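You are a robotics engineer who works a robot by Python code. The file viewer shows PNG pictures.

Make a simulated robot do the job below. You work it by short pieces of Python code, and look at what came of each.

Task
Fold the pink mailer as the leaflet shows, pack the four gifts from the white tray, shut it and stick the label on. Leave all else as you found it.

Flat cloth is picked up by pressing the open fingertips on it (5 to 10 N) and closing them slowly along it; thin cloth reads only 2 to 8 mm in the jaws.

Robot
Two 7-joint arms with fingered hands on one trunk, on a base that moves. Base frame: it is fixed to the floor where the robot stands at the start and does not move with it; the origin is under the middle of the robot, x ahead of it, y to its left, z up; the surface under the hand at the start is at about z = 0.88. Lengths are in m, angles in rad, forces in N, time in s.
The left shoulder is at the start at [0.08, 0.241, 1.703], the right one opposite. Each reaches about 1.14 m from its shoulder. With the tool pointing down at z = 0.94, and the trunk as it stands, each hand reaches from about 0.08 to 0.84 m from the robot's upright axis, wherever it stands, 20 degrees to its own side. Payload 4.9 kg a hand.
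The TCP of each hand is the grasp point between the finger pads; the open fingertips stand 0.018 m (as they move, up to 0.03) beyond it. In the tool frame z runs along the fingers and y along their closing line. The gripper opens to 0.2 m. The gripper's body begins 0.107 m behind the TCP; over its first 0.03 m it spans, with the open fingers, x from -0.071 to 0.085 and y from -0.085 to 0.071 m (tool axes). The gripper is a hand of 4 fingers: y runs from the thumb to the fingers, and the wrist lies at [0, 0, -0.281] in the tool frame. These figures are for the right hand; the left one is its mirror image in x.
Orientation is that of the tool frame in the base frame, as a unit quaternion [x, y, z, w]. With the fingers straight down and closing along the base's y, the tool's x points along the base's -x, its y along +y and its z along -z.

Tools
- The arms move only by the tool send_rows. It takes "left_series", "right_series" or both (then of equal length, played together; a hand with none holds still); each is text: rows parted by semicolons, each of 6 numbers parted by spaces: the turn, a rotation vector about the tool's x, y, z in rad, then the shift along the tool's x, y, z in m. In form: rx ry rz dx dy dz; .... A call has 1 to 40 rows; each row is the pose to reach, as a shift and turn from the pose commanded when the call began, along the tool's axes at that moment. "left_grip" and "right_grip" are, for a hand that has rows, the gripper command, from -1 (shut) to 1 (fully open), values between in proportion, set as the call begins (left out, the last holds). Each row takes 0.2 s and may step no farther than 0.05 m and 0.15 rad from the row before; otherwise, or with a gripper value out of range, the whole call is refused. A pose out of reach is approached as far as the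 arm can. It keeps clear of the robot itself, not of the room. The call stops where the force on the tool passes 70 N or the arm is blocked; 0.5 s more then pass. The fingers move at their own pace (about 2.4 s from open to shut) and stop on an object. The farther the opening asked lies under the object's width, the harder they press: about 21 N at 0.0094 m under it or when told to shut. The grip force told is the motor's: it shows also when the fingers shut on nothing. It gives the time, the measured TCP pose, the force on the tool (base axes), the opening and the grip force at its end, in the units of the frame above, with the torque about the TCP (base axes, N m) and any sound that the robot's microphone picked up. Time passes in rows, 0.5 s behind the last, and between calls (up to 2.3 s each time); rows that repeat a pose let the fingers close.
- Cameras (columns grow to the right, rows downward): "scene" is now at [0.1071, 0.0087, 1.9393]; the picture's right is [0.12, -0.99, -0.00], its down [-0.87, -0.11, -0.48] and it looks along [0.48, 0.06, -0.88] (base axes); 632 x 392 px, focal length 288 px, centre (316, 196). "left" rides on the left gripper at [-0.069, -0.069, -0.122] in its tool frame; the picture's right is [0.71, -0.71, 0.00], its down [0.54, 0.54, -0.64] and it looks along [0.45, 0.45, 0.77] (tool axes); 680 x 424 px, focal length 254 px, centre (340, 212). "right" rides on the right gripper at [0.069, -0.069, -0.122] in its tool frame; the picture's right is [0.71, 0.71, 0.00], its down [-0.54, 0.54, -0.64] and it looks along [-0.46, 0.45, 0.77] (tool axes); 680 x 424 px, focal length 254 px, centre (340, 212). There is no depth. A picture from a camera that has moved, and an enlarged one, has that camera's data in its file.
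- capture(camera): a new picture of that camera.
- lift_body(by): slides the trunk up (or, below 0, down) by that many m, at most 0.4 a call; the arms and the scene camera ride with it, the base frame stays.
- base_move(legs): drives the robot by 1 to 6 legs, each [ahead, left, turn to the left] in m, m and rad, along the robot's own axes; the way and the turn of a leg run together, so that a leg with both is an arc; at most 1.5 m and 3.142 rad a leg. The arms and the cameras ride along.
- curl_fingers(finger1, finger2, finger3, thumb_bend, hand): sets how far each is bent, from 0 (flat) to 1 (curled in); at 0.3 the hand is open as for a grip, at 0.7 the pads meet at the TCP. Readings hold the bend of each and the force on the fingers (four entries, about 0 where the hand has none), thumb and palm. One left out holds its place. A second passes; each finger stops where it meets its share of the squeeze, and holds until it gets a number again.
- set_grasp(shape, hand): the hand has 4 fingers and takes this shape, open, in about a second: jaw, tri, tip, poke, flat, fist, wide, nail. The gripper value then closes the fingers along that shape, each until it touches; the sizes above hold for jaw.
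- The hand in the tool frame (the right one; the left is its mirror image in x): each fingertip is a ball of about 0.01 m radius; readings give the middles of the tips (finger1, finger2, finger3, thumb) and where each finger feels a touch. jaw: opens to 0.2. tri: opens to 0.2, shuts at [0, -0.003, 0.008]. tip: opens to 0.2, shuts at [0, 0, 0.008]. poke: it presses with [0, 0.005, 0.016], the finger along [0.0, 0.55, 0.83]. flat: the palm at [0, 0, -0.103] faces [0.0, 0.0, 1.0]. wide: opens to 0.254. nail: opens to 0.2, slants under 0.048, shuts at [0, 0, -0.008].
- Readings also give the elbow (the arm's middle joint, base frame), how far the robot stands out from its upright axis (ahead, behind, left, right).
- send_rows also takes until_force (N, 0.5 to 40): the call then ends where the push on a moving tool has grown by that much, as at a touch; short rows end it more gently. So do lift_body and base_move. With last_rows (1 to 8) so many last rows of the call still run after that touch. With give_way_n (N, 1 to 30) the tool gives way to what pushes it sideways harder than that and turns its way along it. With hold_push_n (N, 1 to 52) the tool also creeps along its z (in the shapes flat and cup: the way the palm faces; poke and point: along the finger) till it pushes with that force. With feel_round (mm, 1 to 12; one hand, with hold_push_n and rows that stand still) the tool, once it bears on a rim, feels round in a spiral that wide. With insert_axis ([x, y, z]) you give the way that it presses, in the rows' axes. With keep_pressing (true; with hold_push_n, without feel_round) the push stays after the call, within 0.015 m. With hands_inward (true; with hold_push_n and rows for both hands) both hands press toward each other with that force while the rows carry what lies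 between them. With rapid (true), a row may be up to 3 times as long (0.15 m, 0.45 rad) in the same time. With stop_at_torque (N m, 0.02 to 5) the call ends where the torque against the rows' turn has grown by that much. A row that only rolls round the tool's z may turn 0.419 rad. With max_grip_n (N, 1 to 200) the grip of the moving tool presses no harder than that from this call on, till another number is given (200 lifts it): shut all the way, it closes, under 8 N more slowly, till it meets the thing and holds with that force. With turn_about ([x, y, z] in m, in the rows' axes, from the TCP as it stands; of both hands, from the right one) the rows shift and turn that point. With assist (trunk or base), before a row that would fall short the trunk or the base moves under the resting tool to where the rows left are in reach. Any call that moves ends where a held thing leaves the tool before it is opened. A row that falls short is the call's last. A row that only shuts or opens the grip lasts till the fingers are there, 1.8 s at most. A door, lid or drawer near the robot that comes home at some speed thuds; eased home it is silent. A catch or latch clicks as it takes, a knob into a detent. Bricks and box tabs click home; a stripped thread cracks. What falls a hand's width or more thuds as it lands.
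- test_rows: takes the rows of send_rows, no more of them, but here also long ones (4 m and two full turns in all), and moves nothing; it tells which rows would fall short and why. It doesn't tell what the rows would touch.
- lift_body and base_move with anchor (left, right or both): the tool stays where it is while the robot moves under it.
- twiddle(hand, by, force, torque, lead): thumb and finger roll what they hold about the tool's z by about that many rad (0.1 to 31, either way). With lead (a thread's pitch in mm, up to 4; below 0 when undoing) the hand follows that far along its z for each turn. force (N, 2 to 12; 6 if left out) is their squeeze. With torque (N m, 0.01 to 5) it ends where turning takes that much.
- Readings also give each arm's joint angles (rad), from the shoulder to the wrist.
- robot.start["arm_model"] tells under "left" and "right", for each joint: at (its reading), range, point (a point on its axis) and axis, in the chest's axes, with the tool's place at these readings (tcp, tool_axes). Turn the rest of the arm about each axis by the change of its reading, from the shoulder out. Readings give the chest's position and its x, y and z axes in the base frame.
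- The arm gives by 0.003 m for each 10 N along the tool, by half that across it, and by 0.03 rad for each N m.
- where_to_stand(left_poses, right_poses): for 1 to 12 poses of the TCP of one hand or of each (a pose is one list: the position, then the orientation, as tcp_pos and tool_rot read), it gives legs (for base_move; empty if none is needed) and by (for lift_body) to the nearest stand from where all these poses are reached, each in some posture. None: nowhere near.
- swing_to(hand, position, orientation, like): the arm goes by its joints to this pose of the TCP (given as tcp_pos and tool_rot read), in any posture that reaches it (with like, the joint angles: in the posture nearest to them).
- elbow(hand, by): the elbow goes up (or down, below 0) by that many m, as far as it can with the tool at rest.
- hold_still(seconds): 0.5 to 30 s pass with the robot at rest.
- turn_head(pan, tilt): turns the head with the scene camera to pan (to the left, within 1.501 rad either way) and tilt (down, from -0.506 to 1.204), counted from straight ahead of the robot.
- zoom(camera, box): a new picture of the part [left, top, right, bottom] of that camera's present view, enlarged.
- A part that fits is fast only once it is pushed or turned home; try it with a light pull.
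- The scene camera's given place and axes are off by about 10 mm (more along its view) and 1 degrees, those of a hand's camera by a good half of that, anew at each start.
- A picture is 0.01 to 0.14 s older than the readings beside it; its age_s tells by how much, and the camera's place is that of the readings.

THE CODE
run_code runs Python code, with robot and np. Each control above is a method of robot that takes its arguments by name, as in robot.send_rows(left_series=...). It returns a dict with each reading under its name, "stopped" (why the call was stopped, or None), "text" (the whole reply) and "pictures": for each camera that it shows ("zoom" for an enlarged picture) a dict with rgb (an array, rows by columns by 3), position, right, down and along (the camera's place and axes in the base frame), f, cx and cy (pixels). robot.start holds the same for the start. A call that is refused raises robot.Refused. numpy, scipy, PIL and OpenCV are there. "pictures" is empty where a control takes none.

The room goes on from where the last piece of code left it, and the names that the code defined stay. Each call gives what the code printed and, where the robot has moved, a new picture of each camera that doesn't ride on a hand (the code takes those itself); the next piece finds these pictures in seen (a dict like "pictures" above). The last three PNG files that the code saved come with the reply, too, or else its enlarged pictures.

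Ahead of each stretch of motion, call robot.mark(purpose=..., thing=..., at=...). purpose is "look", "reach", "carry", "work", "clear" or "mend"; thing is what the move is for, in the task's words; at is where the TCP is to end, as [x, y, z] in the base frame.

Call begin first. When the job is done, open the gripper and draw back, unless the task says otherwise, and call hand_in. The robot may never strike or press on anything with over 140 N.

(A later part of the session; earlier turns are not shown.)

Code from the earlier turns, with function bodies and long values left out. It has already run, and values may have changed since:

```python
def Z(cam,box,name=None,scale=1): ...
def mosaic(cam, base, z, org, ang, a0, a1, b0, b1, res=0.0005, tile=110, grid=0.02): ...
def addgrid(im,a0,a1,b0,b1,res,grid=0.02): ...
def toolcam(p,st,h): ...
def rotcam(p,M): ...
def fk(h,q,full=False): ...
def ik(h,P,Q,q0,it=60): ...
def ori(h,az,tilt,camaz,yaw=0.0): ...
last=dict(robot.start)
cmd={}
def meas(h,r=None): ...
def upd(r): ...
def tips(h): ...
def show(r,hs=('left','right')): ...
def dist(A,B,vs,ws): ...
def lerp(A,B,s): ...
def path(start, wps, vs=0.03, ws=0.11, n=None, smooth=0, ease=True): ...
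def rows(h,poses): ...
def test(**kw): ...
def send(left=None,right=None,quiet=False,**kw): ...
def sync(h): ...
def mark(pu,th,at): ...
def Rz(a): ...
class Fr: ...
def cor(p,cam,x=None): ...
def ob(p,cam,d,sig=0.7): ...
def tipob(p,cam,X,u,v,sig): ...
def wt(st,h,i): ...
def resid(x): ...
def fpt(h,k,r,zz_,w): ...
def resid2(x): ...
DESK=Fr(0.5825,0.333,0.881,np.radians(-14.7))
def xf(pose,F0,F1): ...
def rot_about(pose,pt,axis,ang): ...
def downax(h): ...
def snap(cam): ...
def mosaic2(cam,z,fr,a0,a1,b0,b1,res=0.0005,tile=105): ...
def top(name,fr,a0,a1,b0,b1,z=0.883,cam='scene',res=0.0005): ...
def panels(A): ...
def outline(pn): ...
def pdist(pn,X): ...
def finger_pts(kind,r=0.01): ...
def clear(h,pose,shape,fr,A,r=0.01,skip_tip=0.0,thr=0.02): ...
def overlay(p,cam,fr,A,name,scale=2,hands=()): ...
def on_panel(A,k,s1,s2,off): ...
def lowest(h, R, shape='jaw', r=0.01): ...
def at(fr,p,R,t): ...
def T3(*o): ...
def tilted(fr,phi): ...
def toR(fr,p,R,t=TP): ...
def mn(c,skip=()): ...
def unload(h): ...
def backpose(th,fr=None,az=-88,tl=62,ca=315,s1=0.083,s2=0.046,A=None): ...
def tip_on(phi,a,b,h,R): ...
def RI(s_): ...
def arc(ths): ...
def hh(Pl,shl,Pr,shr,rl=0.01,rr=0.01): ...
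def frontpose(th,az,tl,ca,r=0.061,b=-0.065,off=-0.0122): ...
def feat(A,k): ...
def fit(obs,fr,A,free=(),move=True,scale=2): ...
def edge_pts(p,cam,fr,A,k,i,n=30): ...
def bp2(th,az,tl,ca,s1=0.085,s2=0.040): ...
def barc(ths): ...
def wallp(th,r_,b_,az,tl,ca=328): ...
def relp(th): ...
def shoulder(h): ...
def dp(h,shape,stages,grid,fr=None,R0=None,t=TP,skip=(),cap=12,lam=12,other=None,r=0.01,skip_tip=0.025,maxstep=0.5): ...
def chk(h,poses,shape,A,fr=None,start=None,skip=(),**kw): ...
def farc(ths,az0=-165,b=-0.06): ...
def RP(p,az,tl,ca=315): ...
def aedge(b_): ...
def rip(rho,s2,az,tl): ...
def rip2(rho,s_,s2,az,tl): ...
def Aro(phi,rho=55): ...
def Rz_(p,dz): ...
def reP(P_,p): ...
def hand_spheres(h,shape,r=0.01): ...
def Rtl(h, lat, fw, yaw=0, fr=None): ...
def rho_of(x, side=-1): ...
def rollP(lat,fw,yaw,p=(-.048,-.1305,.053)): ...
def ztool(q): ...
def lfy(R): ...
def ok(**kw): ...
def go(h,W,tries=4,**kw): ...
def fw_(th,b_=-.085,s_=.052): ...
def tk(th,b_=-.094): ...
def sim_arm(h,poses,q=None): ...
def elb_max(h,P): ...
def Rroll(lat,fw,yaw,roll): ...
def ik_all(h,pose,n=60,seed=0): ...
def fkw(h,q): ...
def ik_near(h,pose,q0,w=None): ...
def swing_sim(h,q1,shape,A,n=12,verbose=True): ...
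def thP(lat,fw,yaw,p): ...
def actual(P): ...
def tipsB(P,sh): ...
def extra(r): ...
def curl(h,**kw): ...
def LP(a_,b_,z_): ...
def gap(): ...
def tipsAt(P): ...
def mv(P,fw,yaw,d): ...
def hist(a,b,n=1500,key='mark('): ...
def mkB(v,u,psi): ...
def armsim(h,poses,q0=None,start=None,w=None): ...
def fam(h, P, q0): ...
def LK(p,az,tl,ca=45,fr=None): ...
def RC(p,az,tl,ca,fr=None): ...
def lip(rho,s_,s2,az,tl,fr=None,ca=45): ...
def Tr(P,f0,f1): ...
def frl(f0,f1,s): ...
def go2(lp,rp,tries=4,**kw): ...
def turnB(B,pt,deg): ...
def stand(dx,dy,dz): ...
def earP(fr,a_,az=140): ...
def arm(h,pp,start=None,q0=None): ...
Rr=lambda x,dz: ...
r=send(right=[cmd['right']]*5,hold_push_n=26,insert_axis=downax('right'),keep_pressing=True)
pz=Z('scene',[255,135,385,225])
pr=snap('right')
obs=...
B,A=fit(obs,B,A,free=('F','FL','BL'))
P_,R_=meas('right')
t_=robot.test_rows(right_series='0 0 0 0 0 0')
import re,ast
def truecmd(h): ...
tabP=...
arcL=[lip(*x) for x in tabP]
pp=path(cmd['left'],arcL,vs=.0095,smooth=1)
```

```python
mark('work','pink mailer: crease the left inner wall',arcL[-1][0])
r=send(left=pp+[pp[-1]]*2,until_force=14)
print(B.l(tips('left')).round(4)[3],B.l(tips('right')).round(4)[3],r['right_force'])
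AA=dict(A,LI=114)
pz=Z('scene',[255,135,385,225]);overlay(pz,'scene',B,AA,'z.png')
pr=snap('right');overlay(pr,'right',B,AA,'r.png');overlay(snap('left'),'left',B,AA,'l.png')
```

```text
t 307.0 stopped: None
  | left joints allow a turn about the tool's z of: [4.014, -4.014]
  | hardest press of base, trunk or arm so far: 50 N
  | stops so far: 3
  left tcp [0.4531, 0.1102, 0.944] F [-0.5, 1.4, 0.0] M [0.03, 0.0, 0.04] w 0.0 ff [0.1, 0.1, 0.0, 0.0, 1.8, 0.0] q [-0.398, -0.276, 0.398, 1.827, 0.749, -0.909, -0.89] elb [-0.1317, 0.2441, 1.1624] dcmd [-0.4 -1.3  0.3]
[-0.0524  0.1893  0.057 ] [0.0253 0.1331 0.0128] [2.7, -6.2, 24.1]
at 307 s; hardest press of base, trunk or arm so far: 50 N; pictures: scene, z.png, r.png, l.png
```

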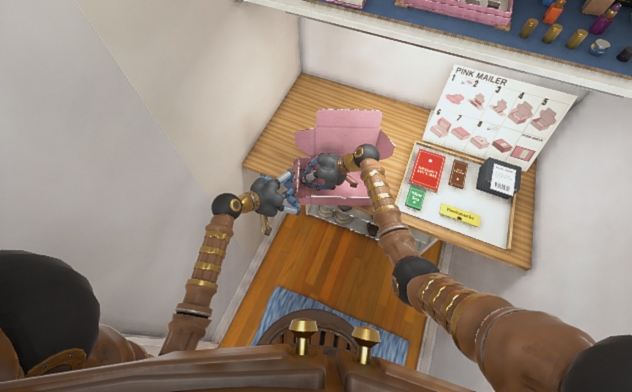

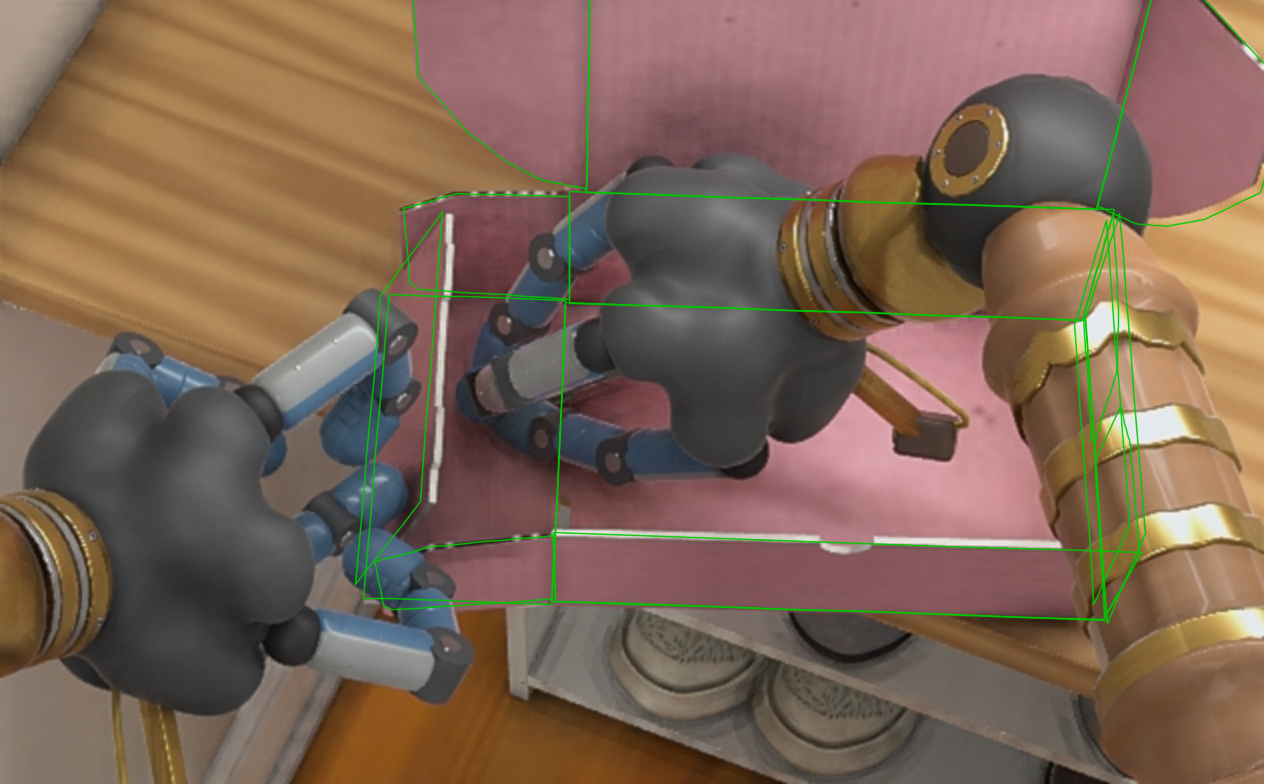

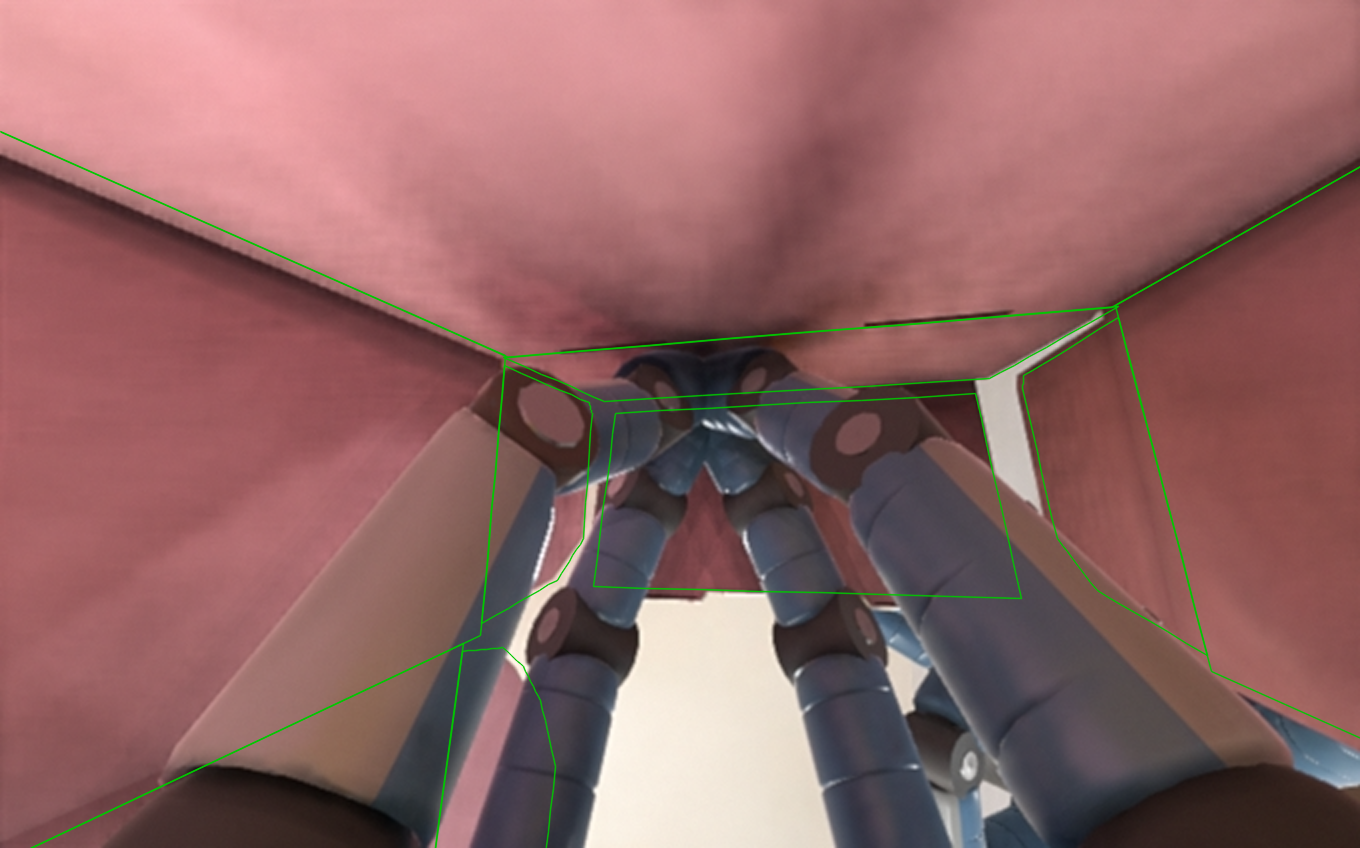

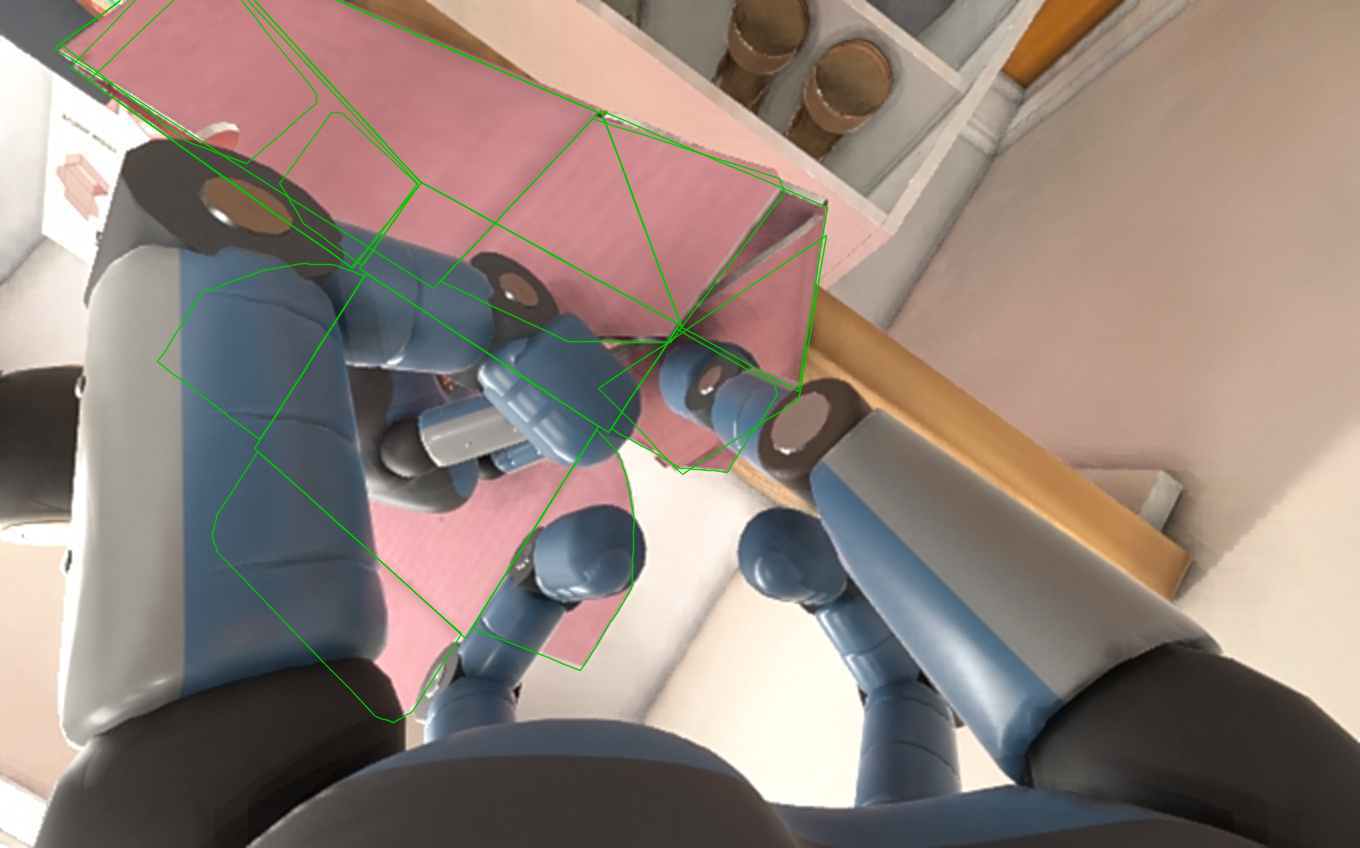

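```python
def EP(a_,b_,z_,lat,fw,yaw=0):return toR(B,(a_,b_,z_),Rtl('left',lat,fw,yaw))
def push_angle(h,P,shape,r,key,lo,hi,sel,A_=None,rad=0.0095):
    # smallest angle at which the panel lies clear, on the far side of the chosen fingers
    S=hand_spheres(h,shape,r);X=B.l(P[0]+S[:,:3]@P[1].T);idx=np.concatenate([np.arange(19*k,19*k+19) for k in sel]);ang=lo
    for t in np.arange(hi,lo,-1.):
        pn=panels(dict(A_ or A,**{key:t}))[key]
        if (pdist(pn,X[idx])-(S[idx,3]-.012+rad)).min()<0:return t+1
    return lo
S=hand_spheres('left','jaw',.11);print(S[[18,37,56,75],:3])
for nm,P,r_ in(('wait',EP(-.01,.225,.125,15,4),.11),('down',EP(-.003,.2,.055,15,4),.11),('E0',EP(-.003,.177,.047,15,4),.11),('E.3',EP(-.003,.175,.047,14,4),.085),('E.6',EP(-.003,.17,.05,11,4),.06),('E1',EP(-.003,.165,.052,8,4),.04),('E1.5',EP(-.003,.13,.055,4,4),.04),('E1.7',EP(-.003,.11,.056,2,4),.04),('E2',EP(-.003,.092,.056,0,4),.04),('E2b',EP(-.003,.088,.056,0,4),.035)):
    fl=push_angle('left',P,'jaw',r_,'FL',-7,141,(0,2));bl=push_angle('left',P,'jaw',r_,'BL',-3,141,(0,2));li=push_angle('left',P,'jaw',r_,'LI',55,170,(3,))
    print(nm,fl,bl,li,clear('left',P,'jaw',B,dict(A,FL=fl,BL=bl,LI=li),r=r_,thr=.02))
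```

```text
[[-0.11   0.     0.008]
 [ 0.     0.11   0.008]
 [ 0.11   0.     0.008]
 [ 0.    -0.11   0.008]]
wait -7 -3 55 {}
down -7 -3 55 {'FL': 11, 'BL': 12}
E0 -7 -3 55 {'FL': 8, 'BL': 8, 'DL': 10}
E.3 4.0 9.0 55 {'FL': -2, 'BL': -2, 'DL': 9, 'LI': 10}
E.6 31.0 35.0 70.0 {'FL': -2, 'BL': -2, 'DL': 5, 'LI': -2}
E1 49.0 52.0 103.0 {'FL': -2, 'BL': -2, 'DL': 9, 'LI': -2}
E1.5 87.0 88.0 135.0 {'F': 14, 'FL': -2, 'BL': -2, 'lid': 19, 'DL': 8, 'LI': -2}
E1.7 127.0 116.0 145.0 {'F': 10, 'FL': -2, 'BL': -2, 'lid': 8, 'DL': 8, 'LI': -2}
E2 142.0 138.0 147.0 {'F': 10, 'FL': -7, 'BL': -2, 'lid': 8, 'DL': 14, 'LI': -2}
E2b 142.0 138.0 55 {'F': 14, 'FL': -6, 'BL': -2, 'lid': 10, 'DL': 19}
at 307 s; hardest press of base, trunk or arm so far: 50 N; pictures: none, as the robot has not moved
```

```python
A.update(LI=58)
Pw=EP(-.01,.228,.125,15,4)
WL=[lip(95,.062,-.052,135,50),lip(68,.072,-.05,132,46),LK((-.04,.262,.095),125,34,38),Pw]
lp=path(cmd['left'],WL,vs=.018,smooth=1);print(len(lp))
for p_ in lp:
    li=push_angle('left',p_,'poke',.01,'LI',55,125,(3,));print(li,clear('left',p_,'poke',B,dict(A,LI=li),thr=.02,skip_tip=.015),end=' | ')
print()
TC=truecmd('right');M_=meas('right')
HB_=RC((.008,-.035,.011),-100,32,-60)
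print(clear('right',HB_,'jaw',B,A,thr=.04))
WR=[Rz_(M_,.012),RC((.012,.085,.03),-99,37,-30),RC((.008,-.015,.028),-100,32,-58),Rz_(HB_,.004)]
rp=[TC]*4+path(TC,WR,n=13,smooth=1)
chk('right',rp,'jaw',A,start=TC,skip=('LO','base','desk'))
lp2=lp+[lp[-1]]*(len(rp)-len(lp))
print([hh(a,'poke',b,'jaw') for a,b in zip(lp2,rp)],hh(EP(-.003,.095,.056,0,4),'jaw',HB_,'jaw',.04),hh(EP(-.003,.177,.047,15,4),'jaw',HB_,'jaw',.11))
cmd['right']=TC
arm('left',lp);arm('right',rp);print(max(dist(a,b,.05,.15) for a,b in zip([TC]+rp,rp)),ok(left=lp2,right=rp))
```

```text
13
105.0 {'LI': 15} | 92.0 {'LI': 15} | 78.0 {'LI': 13} | 69.0 {'LI': 14} | 55 {'LI': 14} | 55 {} | 55 {} | 55 {} | 55 {} | 55 {} | 55 {} | 55 {} | 55 {} | 
{'base': -1, 'F': 10, 'FR': -12, 'B': 14, 'BR': 10, 'lid': 16, 'DR': -5, 'RO': -13, 'RI': -13, 'desk': 0}
right 18B 18B 18B 18B 17B 16DL 15DL 14lid 14lid 12F 8F 8F 8F 12F 8RI -7RI -13RI
[46, 58, 72, 84, 95, 97, 100, 99, 96, 96, 100, 109, 120, 137, 156, 175, 190] 33 71
left err 0.0000 j6 -1.87 -1.07 j7 -1.54 -0.96 j5 0.17 0.76 j4min 1.73 elb x> 0.02 |y|> 0.21 u [0.27 0.29] wrist x> 0.43 wrist u [0.09 0.14]
right err 0.0000 j6 -1.5 -1.27 j7 -1.99 -1.21 j5 0.55 0.74 j4min 1.17 elb x> 0.25 |y|> 0.2 u [0.68 0.7 ] wrist x> 0.65 wrist u [0.47 0.58]
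0.6536676668465077 every row is in reach
at 307 s; hardest press of base, trunk or arm so far: 50 N; pictures: scene
```

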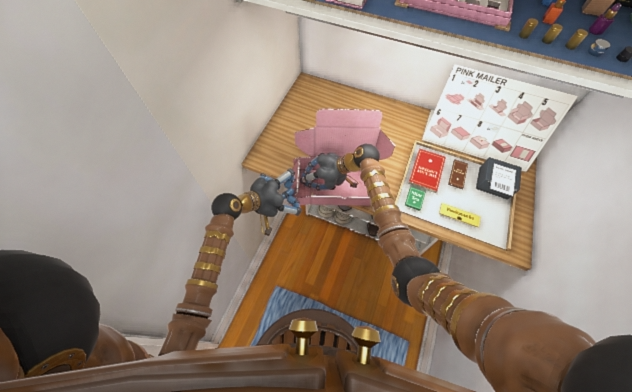

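```python
E2=EP(-.003,.097,.056,0,4);res=[]
for b_ in(-.025,-.015,-.005):
 for a_ in(0,.008):
  for az in(-90,-100,-110):
   for tl in(18,23,28,33):
    for ca in(-45,-90,-135,-180):
      P=RC((a_,b_,.011),az,tl,ca);c=clear('right',P,'jaw',B,A,thr=.03)
      h_=hh(E2,'jaw',P,'jaw',.04);res.append((min(mn(c,('base','desk')),h_-4),h_,a_,b_,az,tl,ca))
res.sort(key=lambda x:-x[0])
for x in res[:12]:print(x)
print([x for x in res if x[-1]==-90][:4],[x for x in res if x[-1]==-45][:3])
```

```text
(14, 18, 0, -0.015, -90, 23, -90)
(13, 17, 0, -0.005, -90, 28, -90)
(11, 15, 0, -0.025, -90, 18, -90)
(11, 15, 0.008, -0.025, -90, 18, -90)
(10, 25, 0, -0.025, -90, 23, -90)
(10, 24, 0, -0.015, -90, 28, -90)
(9, 13, 0, -0.025, -100, 18, -90)
(9, 13, 0, -0.015, -100, 23, -90)
(9, 13, 0.008, -0.015, -90, 23, -90)
(8, 21, 0.008, -0.025, -90, 23, -90)
(8, 12, 0, -0.005, -100, 28, -90)
(8, 12, 0.008, -0.005, -90, 28, -90)
[(14, 18, 0, -0.015, -90, 23, -90), (13, 17, 0, -0.005, -90, 28, -90), (11, 15, 0, -0.025, -90, 18, -90), (11, 15, 0.008, -0.025, -90, 18, -90)] [(2, 6, 0.008, -0.025, -110, 18, -45), (2, 9, 0.008, -0.025, -110, 23, -45), (1, 5, 0, -0.025, -110, 23, -45)]
at 307 s; hardest press of base, trunk or arm so far: 50 N; pictures: none, as the robot has not moved
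```

```python
HB_=RC((.001,-.016,.011),-90,24,-90)
WR=[Rz_(M_,.012),RC((.008,.09,.032),-96,35,-35),RC((.002,.005,.032),-91,26,-82),Rz_(HB_,.005)]
rp=[TC]*4+path(TC,WR,n=16,smooth=1)
chk('right',rp,'jaw',A,start=TC,skip=('LO','base','desk'))
Pw=EP(-.025,.228,.115,15,14)
WL=[lip(95,.062,-.052,135,50),lip(68,.072,-.05,132,46),LK((-.045,.262,.095),130,36,30),Pw]
lp=path(cmd['left'],WL,vs=.016,ws=.09,smooth=1)
lp2=lp+[lp[-1]]*(len(rp)-len(lp))
print(len(lp),[hh(a,'poke',b,'jaw') for a,b in zip(lp2,rp)],clear('left',Pw,'jaw',B,A,r=.11,thr=.04),clear('left',Pw,'poke',B,A,thr=.04))
q_=arm('left',lp);arm('left',[EP(-.006,.2,.058,15,6),EP(-.003,.177,.047,15,4),EP(-.003,.165,.052,8,4),E2],start=Pw,q0=q_)
arm('right',rp);print(max(dist(a,b,.05,.15) for a,b in zip([TC]+rp,rp)),ok(left=lp2,right=rp))
```

```text
right 18B 18B 18B 18B 17B 16DL 15DL 15lid 15lid 14F 14F 14F 16lid 17B 19B 20B 22B 22lid 20lid 18DR
15 [46, 56, 69, 81, 92, 94, 98, 102, 101, 99, 99, 101, 105, 107, 109, 117, 125, 135, 146, 155] {'DL': 36} {'LI': 38}
left err 0.0000 j6 -1.68 -1.06 j7 -1.52 -0.96 j5 0.22 0.77 j4min 1.83 elb x> 0.02 |y|> 0.23 u [0.27 0.29] wrist x> 0.43 wrist u [0.1  0.16]
left err 0.0000 j6 -1.69 -1.67 j7 -1.52 -1.26 j5 -0.14 0.19 j4min 1.46 elb x> 0.17 |y|> 0.15 u [0.29 0.34] wrist x> 0.58 wrist u [0.16 0.33]
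right err 0.0000 j6 -1.57 -1.27 j7 -1.97 -0.75 j5 0.41 0.74 j4min 1.17 elb x> 0.26 |y|> 0.2 u [0.68 0.68] wrist x> 0.65 wrist u [0.47 0.53]
0.6776419456574233 every row is in reach
at 307 s; hardest press of base, trunk or arm so far: 50 N; pictures: scene
```

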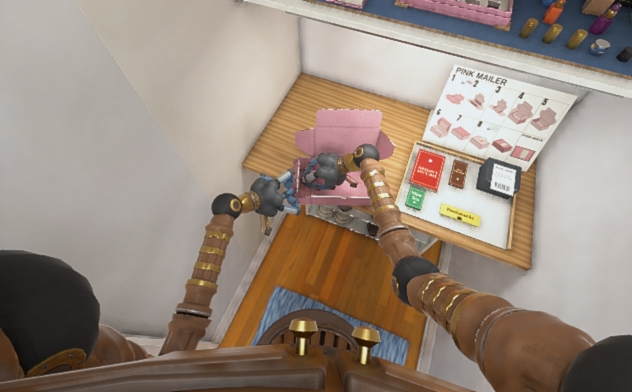

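```python
cmd['right']=truecmd('right')
rp=[cmd['right']]*4+path(cmd['right'],WR,n=16,smooth=1)
mark('reach','pink mailer: left ears',Pw[0])
r=go2(lp2,rp)
assert r['stopped'] is None
mark('work','pink mailer: hold the base down',HB_[0])
r=send(right=[cmd['right']]*6,hold_push_n=28,insert_axis=downax('right'),keep_pressing=True)
mark('reach','pink mailer: left ears',Pw[0])
r=upd(robot.set_grasp(shape='jaw',hand='left'))
print(B.l(tips('right')).round(4),B.l(tips('left')).round(4),r['right_force'],DESK.l(np.array(r['left_elbow'])).round(3))
pz=Z('scene',[255,135,385,225]);overlay(pz,'scene',B,A,'z.png')
pr=snap('right');overlay(pr,'right',B,A,'r.png');pl=snap('left');overlay(pl,'left',B,A,'l.png')
```

```text
t 311.5 stopped: None
  | left joints allow a turn about the tool's z of: [1.396, -4.538]
  | right joints allow a turn about the tool's z of: [4.712, -2.443]
  | hardest press of base, trunk or arm so far: 50 N
  | stops so far: 3
  left tcp [0.4783, 0.1474, 1.0056] F [0.4, 0.4, 0.8] M [0.01, 0.0, 0.0] w 0.0 ff [0.0, 0.1, 0.0, 0.0, 0.0, 0.1] q [-0.485, 0.058, 0.538, 1.897, 0.22, -1.688, -1.506] elb [0.0048, 0.1856, 1.1623] dcmd [-1.2 -1.9  0.6]
  right tcp [0.5326, -0.0905, 0.9092] F [-0.5, 0.1, -0.7] M [0.01, -0.04, 0.0] w 0.0 ff [0.1, 0.0, 0.0, 0.0, 0.0, 0.0] q [-0.138, 0.358, 0.01, 1.243, 0.412, -1.6, -0.74] elb [0.1346, -0.258, 1.1992] dcmd [ 1.5 -0.8  0.5]
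t 312.8 stopped: None
  | right joints allow a turn about the tool's z of: [4.014, -2.269]
  | hardest press of base, trunk or arm so far: 50 N
  | stops so far: 3
  right tcp [0.5328, -0.091, 0.9044] F [-8.1, -1.5, 28.7] M [-0.14, 0.2, -0.06] w 0.0 ff [0.0, 0.0, 0.1, 0.0, 54.9, 0.1] q [-0.136, 0.368, 0.01, 1.208, 0.414, -1.581, -0.75] elb [0.141, -0.2579, 1.2032] dcmd [0. 0. 0.]
[[-0.0027 -0.0041  0.0163]
 [ 0.0112 -0.002   0.0151]
 [ 0.0085 -0.0145  0.011 ]
 [-0.0041 -0.0173  0.0118]] [[-0.1272  0.2262  0.0907]
 [-0.0332  0.1282  0.1404]
 [ 0.0729  0.2286  0.14  ]
 [-0.0214  0.3293  0.0885]] [-8.9, -0.1, 28.2] [-0.52  -0.288  0.281]
at 314 s; hardest press of base, trunk or arm so far: 50 N; pictures: scene, z.png, r.png, l.png
```

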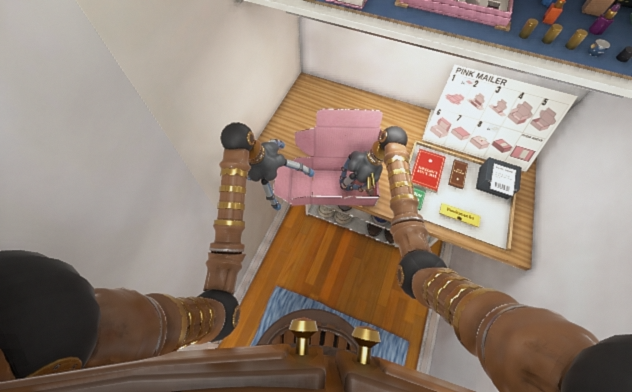

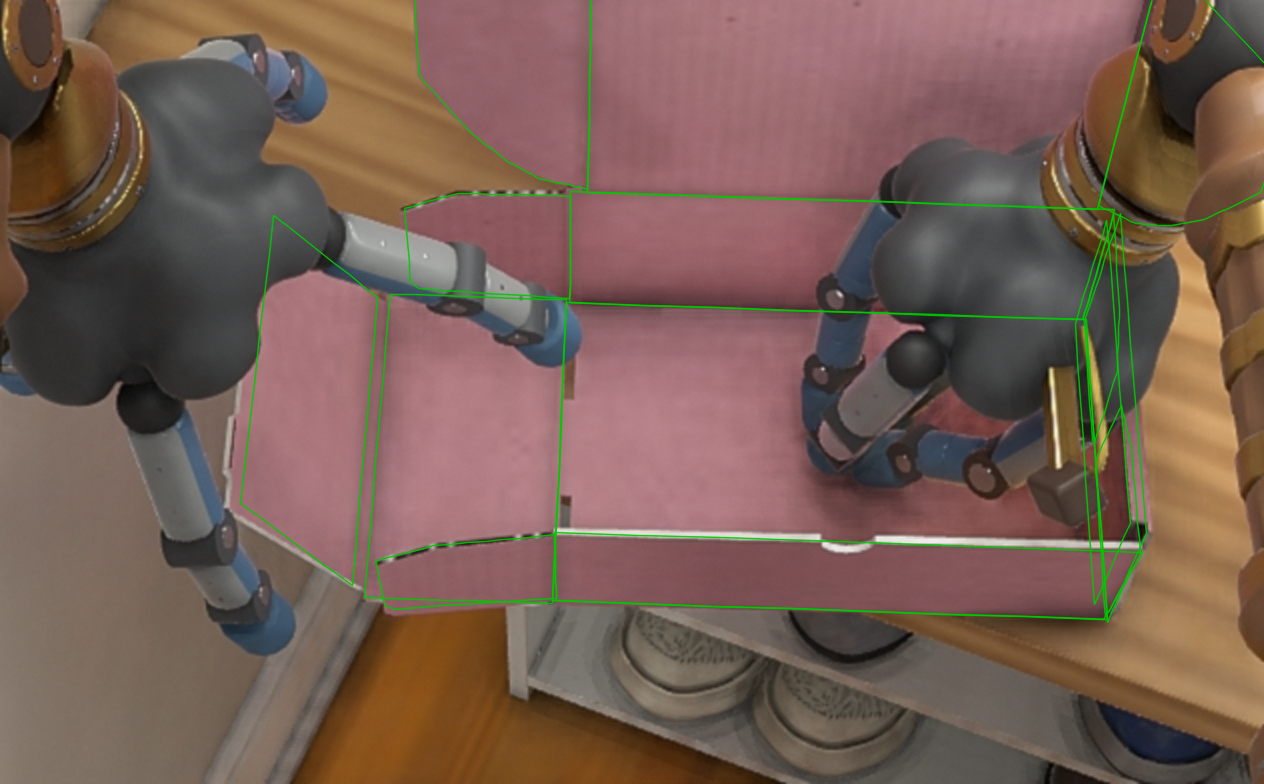

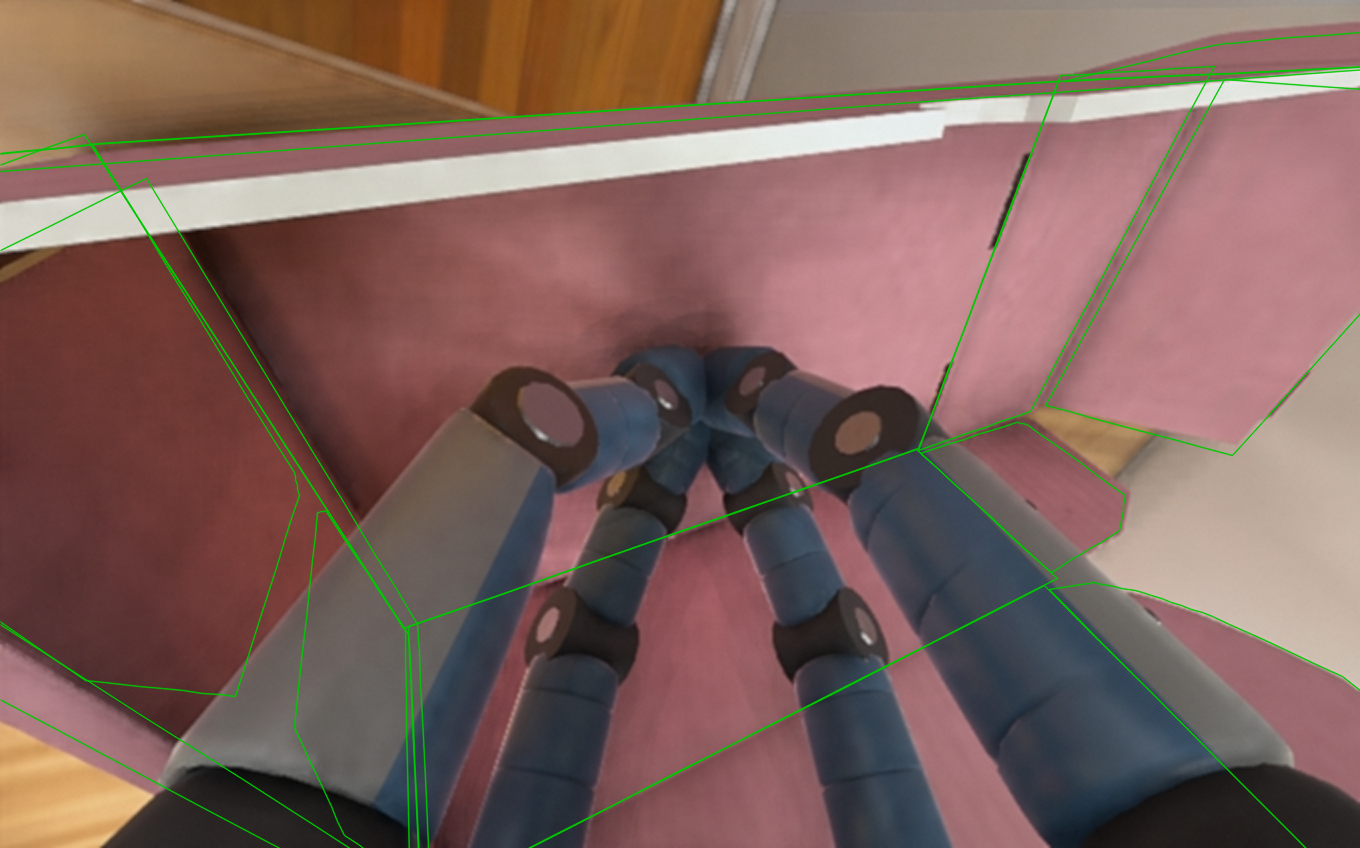

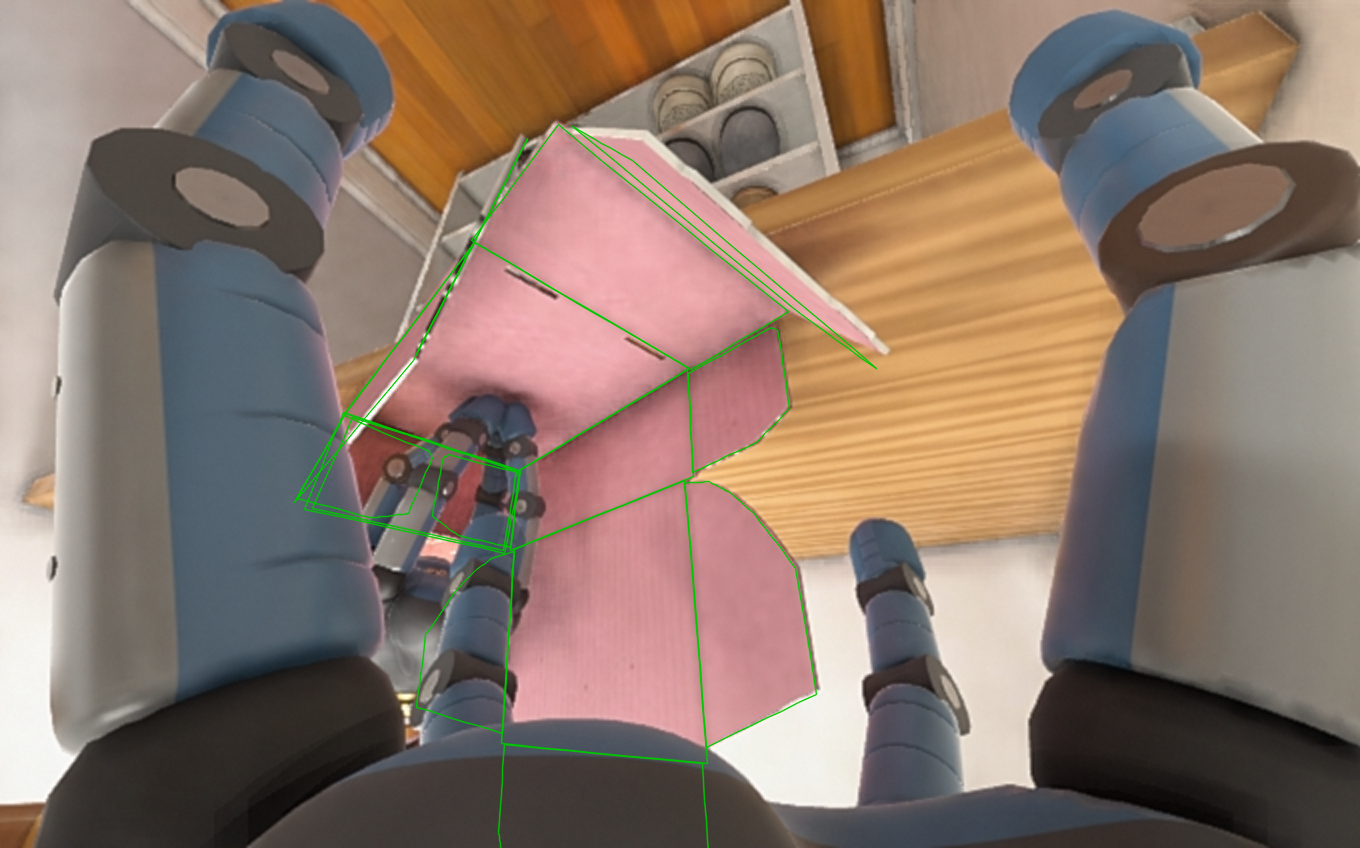

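```python
A.update(LI=53)
E0=EP(-.003,.176,.047,15,4)
pp=path(cmd['left'],[EP(-.008,.212,.068,15,6),E0],vs=.018,smooth=1)
chk('left',pp,'jaw',A,r=.11);t_=ok(left=pp);print(t_);assert 'every' in t_
mark('reach','pink mailer: left ears',E0[0])
r=send(left=pp)
print(B.l(tips('left')).round(4))
pz=Z('scene',[255,135,385,225]);overlay(pz,'scene',B,A,'z.png');pl=snap('left');overlay(pl,'left',B,A,'l.png')
```

```text
left 30 30 28FL 20BL 10BL 9BL 9BL
every row is in reach
t 316.5 stopped: None
  | left joints allow a turn about the tool's z of: [1.571, -5.76]
  | hardest press of base, trunk or arm so far: 50 N
  | stops so far: 3
  left tcp [0.508, 0.0996, 0.9372] F [-1.0, -0.3, 0.6] M [0.01, 0.01, 0.02] w 0.1984 ff [0.0, 0.0, 0.0, 0.1, 0.0, 0.1] q [-0.518, 0.232, 0.565, 1.552, 0.131, -1.669, -1.51] elb [0.0691, 0.1477, 1.1755] dcmd [ 0.2 -0.2 -0. ]
[[-0.1118  0.1764  0.0397]
 [-0.005   0.0709  0.0748]
 [ 0.1075  0.1753  0.0546]
 [-0.      0.2816  0.0187]]
at 316 s; hardest press of base, trunk or arm so far: 50 N; pictures: scene, z.png, l.png
```

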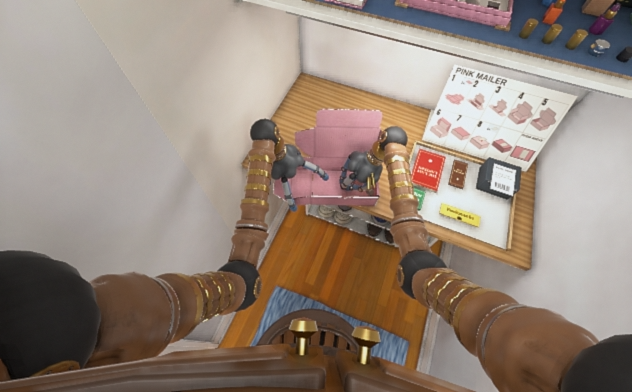

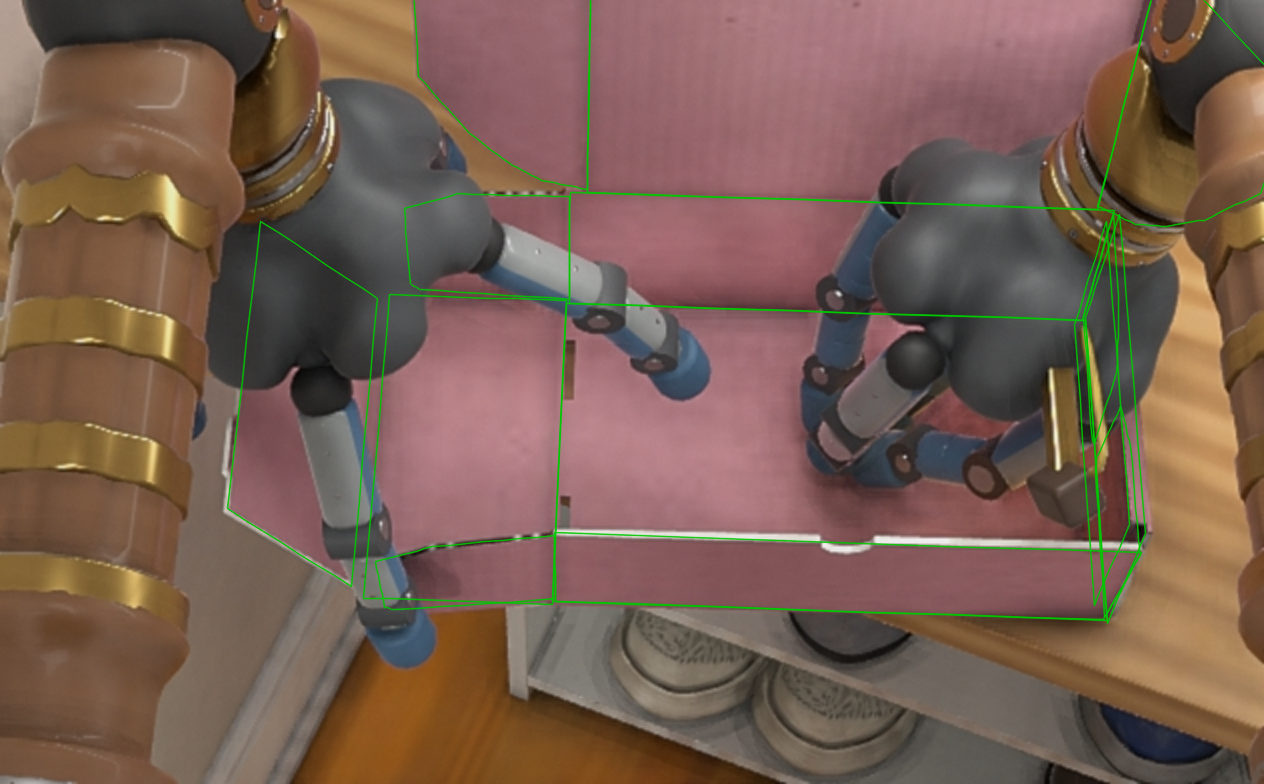

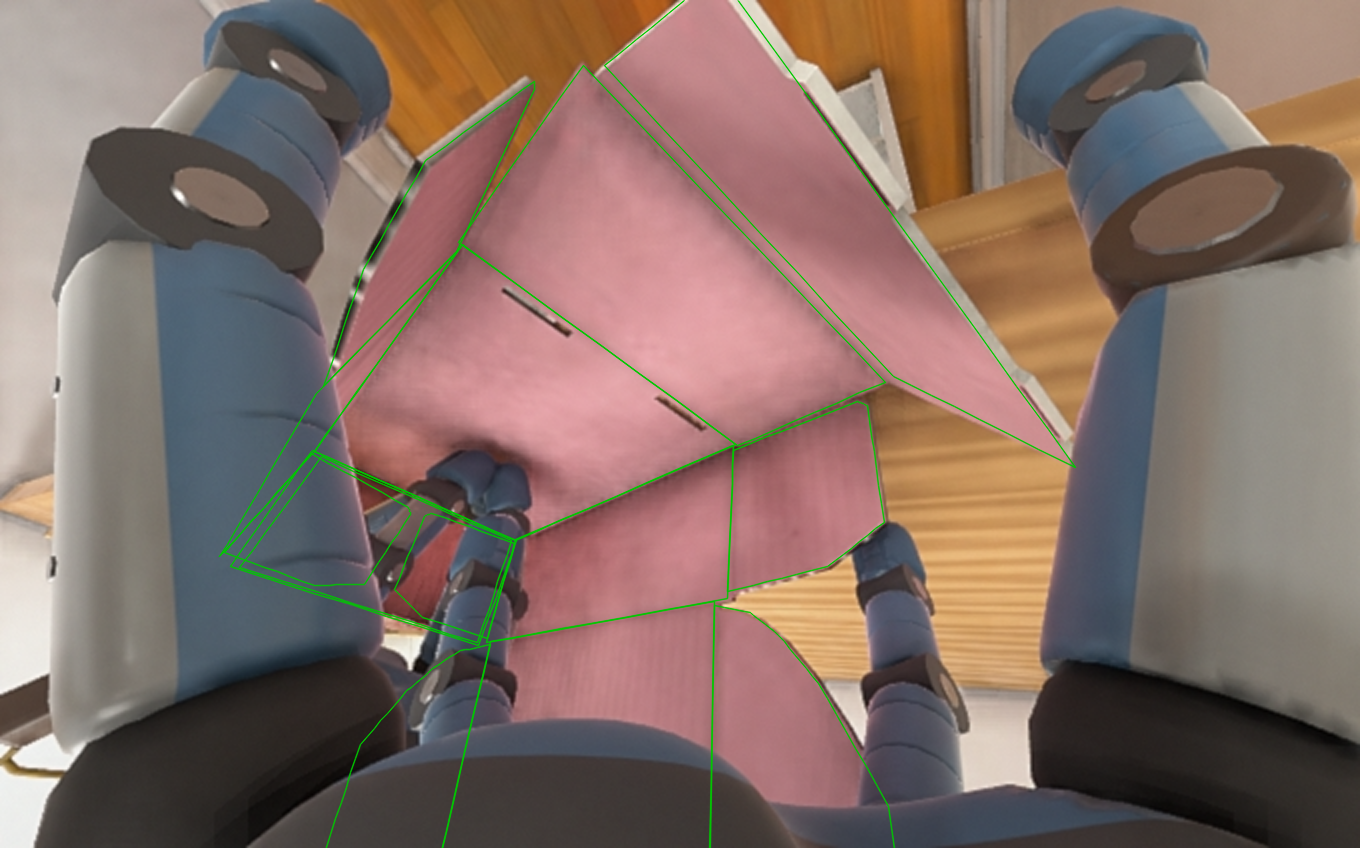

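```python
E6=EP(-.003,.172,.049,12,4)
pp=[cmd['left']]*4+path(cmd['left'],[E6],n=9,ease=False)
mark('work','pink mailer: fold the left ears in',E6[0])
r=send(left=pp,left_grip=-0.4)
print(last['left_fingertips'],last['left_bend'],last['left_grip_force'],last['right_force'])
pz=Z('scene',[255,135,385,225]);overlay(pz,'scene',B,A,'z.png');pl=snap('left');overlay(pl,'left',B,A,'l.png')
```

```text
t 321.2 stopped: None
  | left joints allow a turn about the tool's z of: [1.571, -5.585]
  | hardest press of base, trunk or arm so far: 50 N
  | stops so far: 3
  left tcp [0.5091, 0.0943, 0.9374] F [1.3, 4.2, 0.2] M [0.11, 0.04, -0.1] w 0.0606 ff [0.8, 0.1, 3.2, 0.0, 4.1, 0.0] q [-0.534, 0.236, 0.543, 1.557, 0.077, -1.674, -1.477] elb [0.0709, 0.1467, 1.1789] dcmd [ 0.9 -1.1 -1.9]
[[-0.0592, -0.0002, 0.0076], [0.0001, 0.0087, 0.0031], [0.0633, 0.0002, 0.0076], [0.0004, -0.0328, 0.0071]] [0.51, 0.71, 0.49, 0.6] 2.5 [-7.3, -2.3, 27.9]
at 321 s; hardest press of base, trunk or arm so far: 50 N; pictures: scene, z.png, l.png
```

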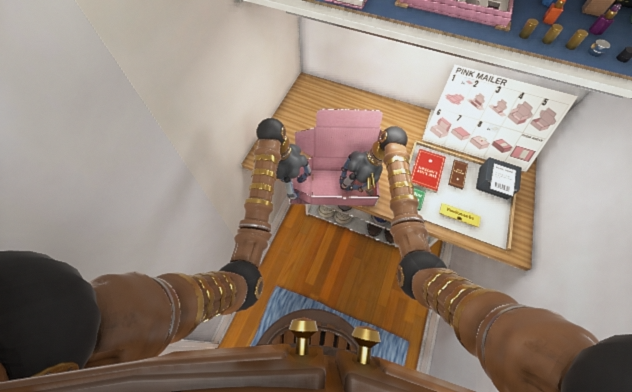

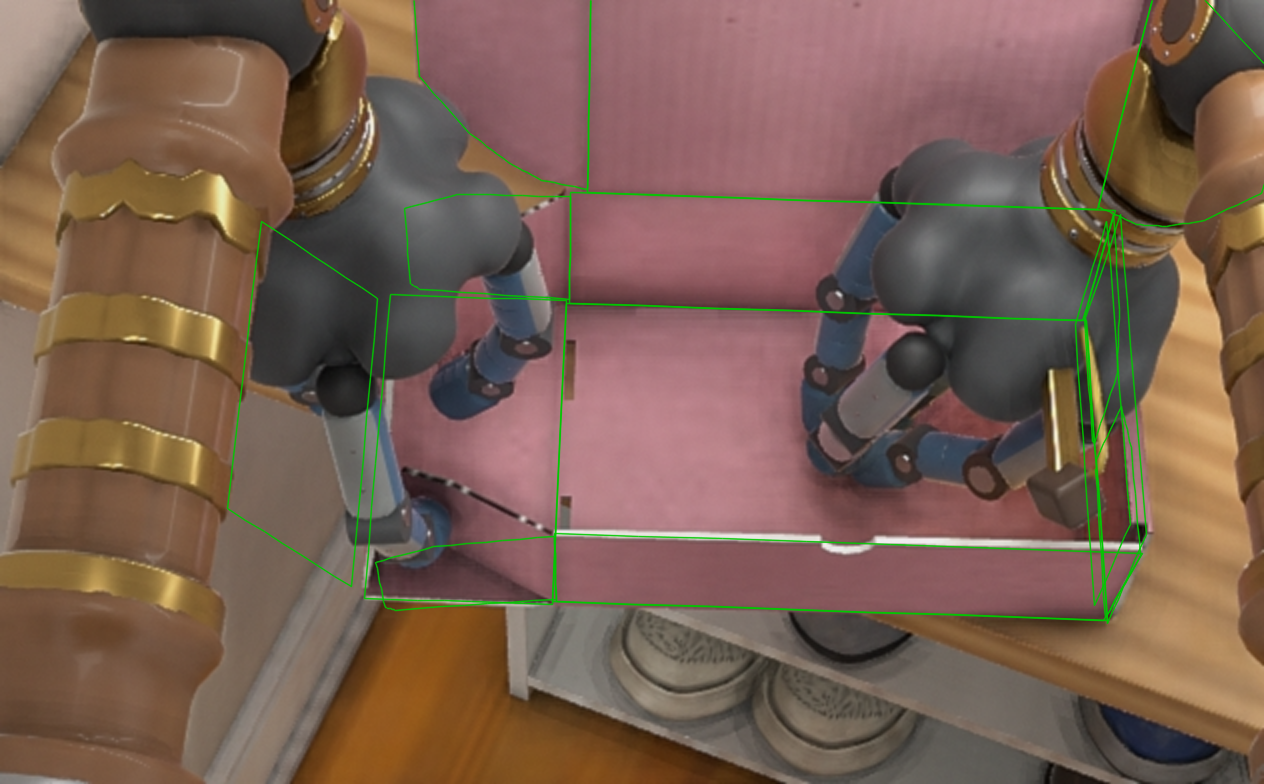

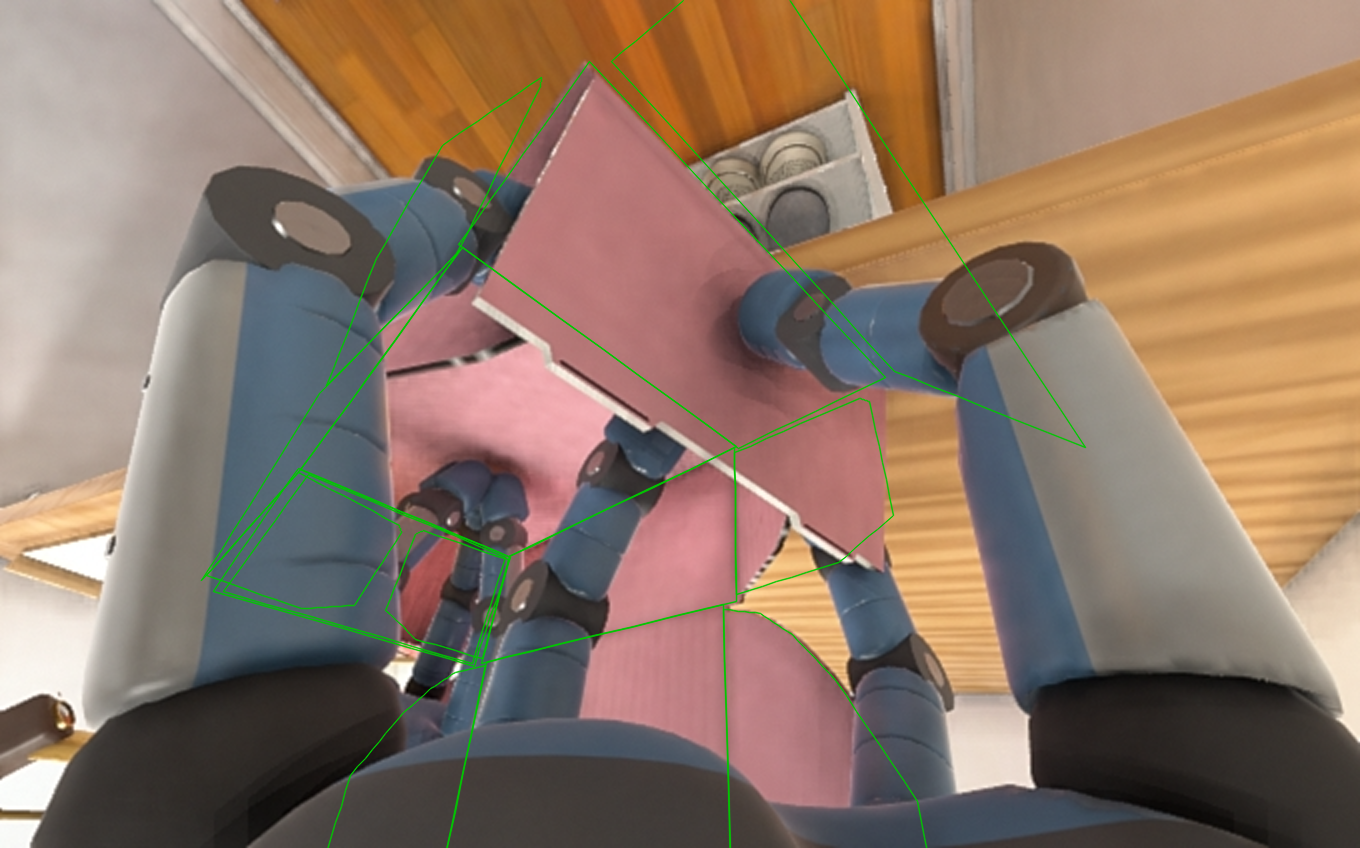

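```python
for i in range(2):
    r=upd(robot.curl_fingers(hand='left',finger1=0.585,finger3=0.585,finger2=0.55,thumb_bend=0.55))
    print(r['time'],r['stopped'],last['left_fingertips'],last['left_finger forces'])
pl=snap('left');overlay(pl,'left',B,dict(A,FL=40,BL=40,LI=90),'l.png')
```

```text
322.4 None [[-0.0559, -0.0007, 0.0105], [-0.0003, 0.0242, 0.0061], [0.058, 0.0012, 0.0111], [0.0006, -0.0467, 0.0106]] [1.0, 0.0, 0.9, 0.0, 1.3, 0.0]
323.4 None [[-0.05, 0.0012, 0.0098], [-0.0001, 0.0411, 0.0085], [0.0511, 0.0009, 0.0092], [0.0004, -0.046, 0.0103]] [0.9, 0.0, 0.8, 0.0, 1.4, 0.0]
at 324 s; hardest press of base, trunk or arm so far: 50 N; pictures: scene, l.png
```

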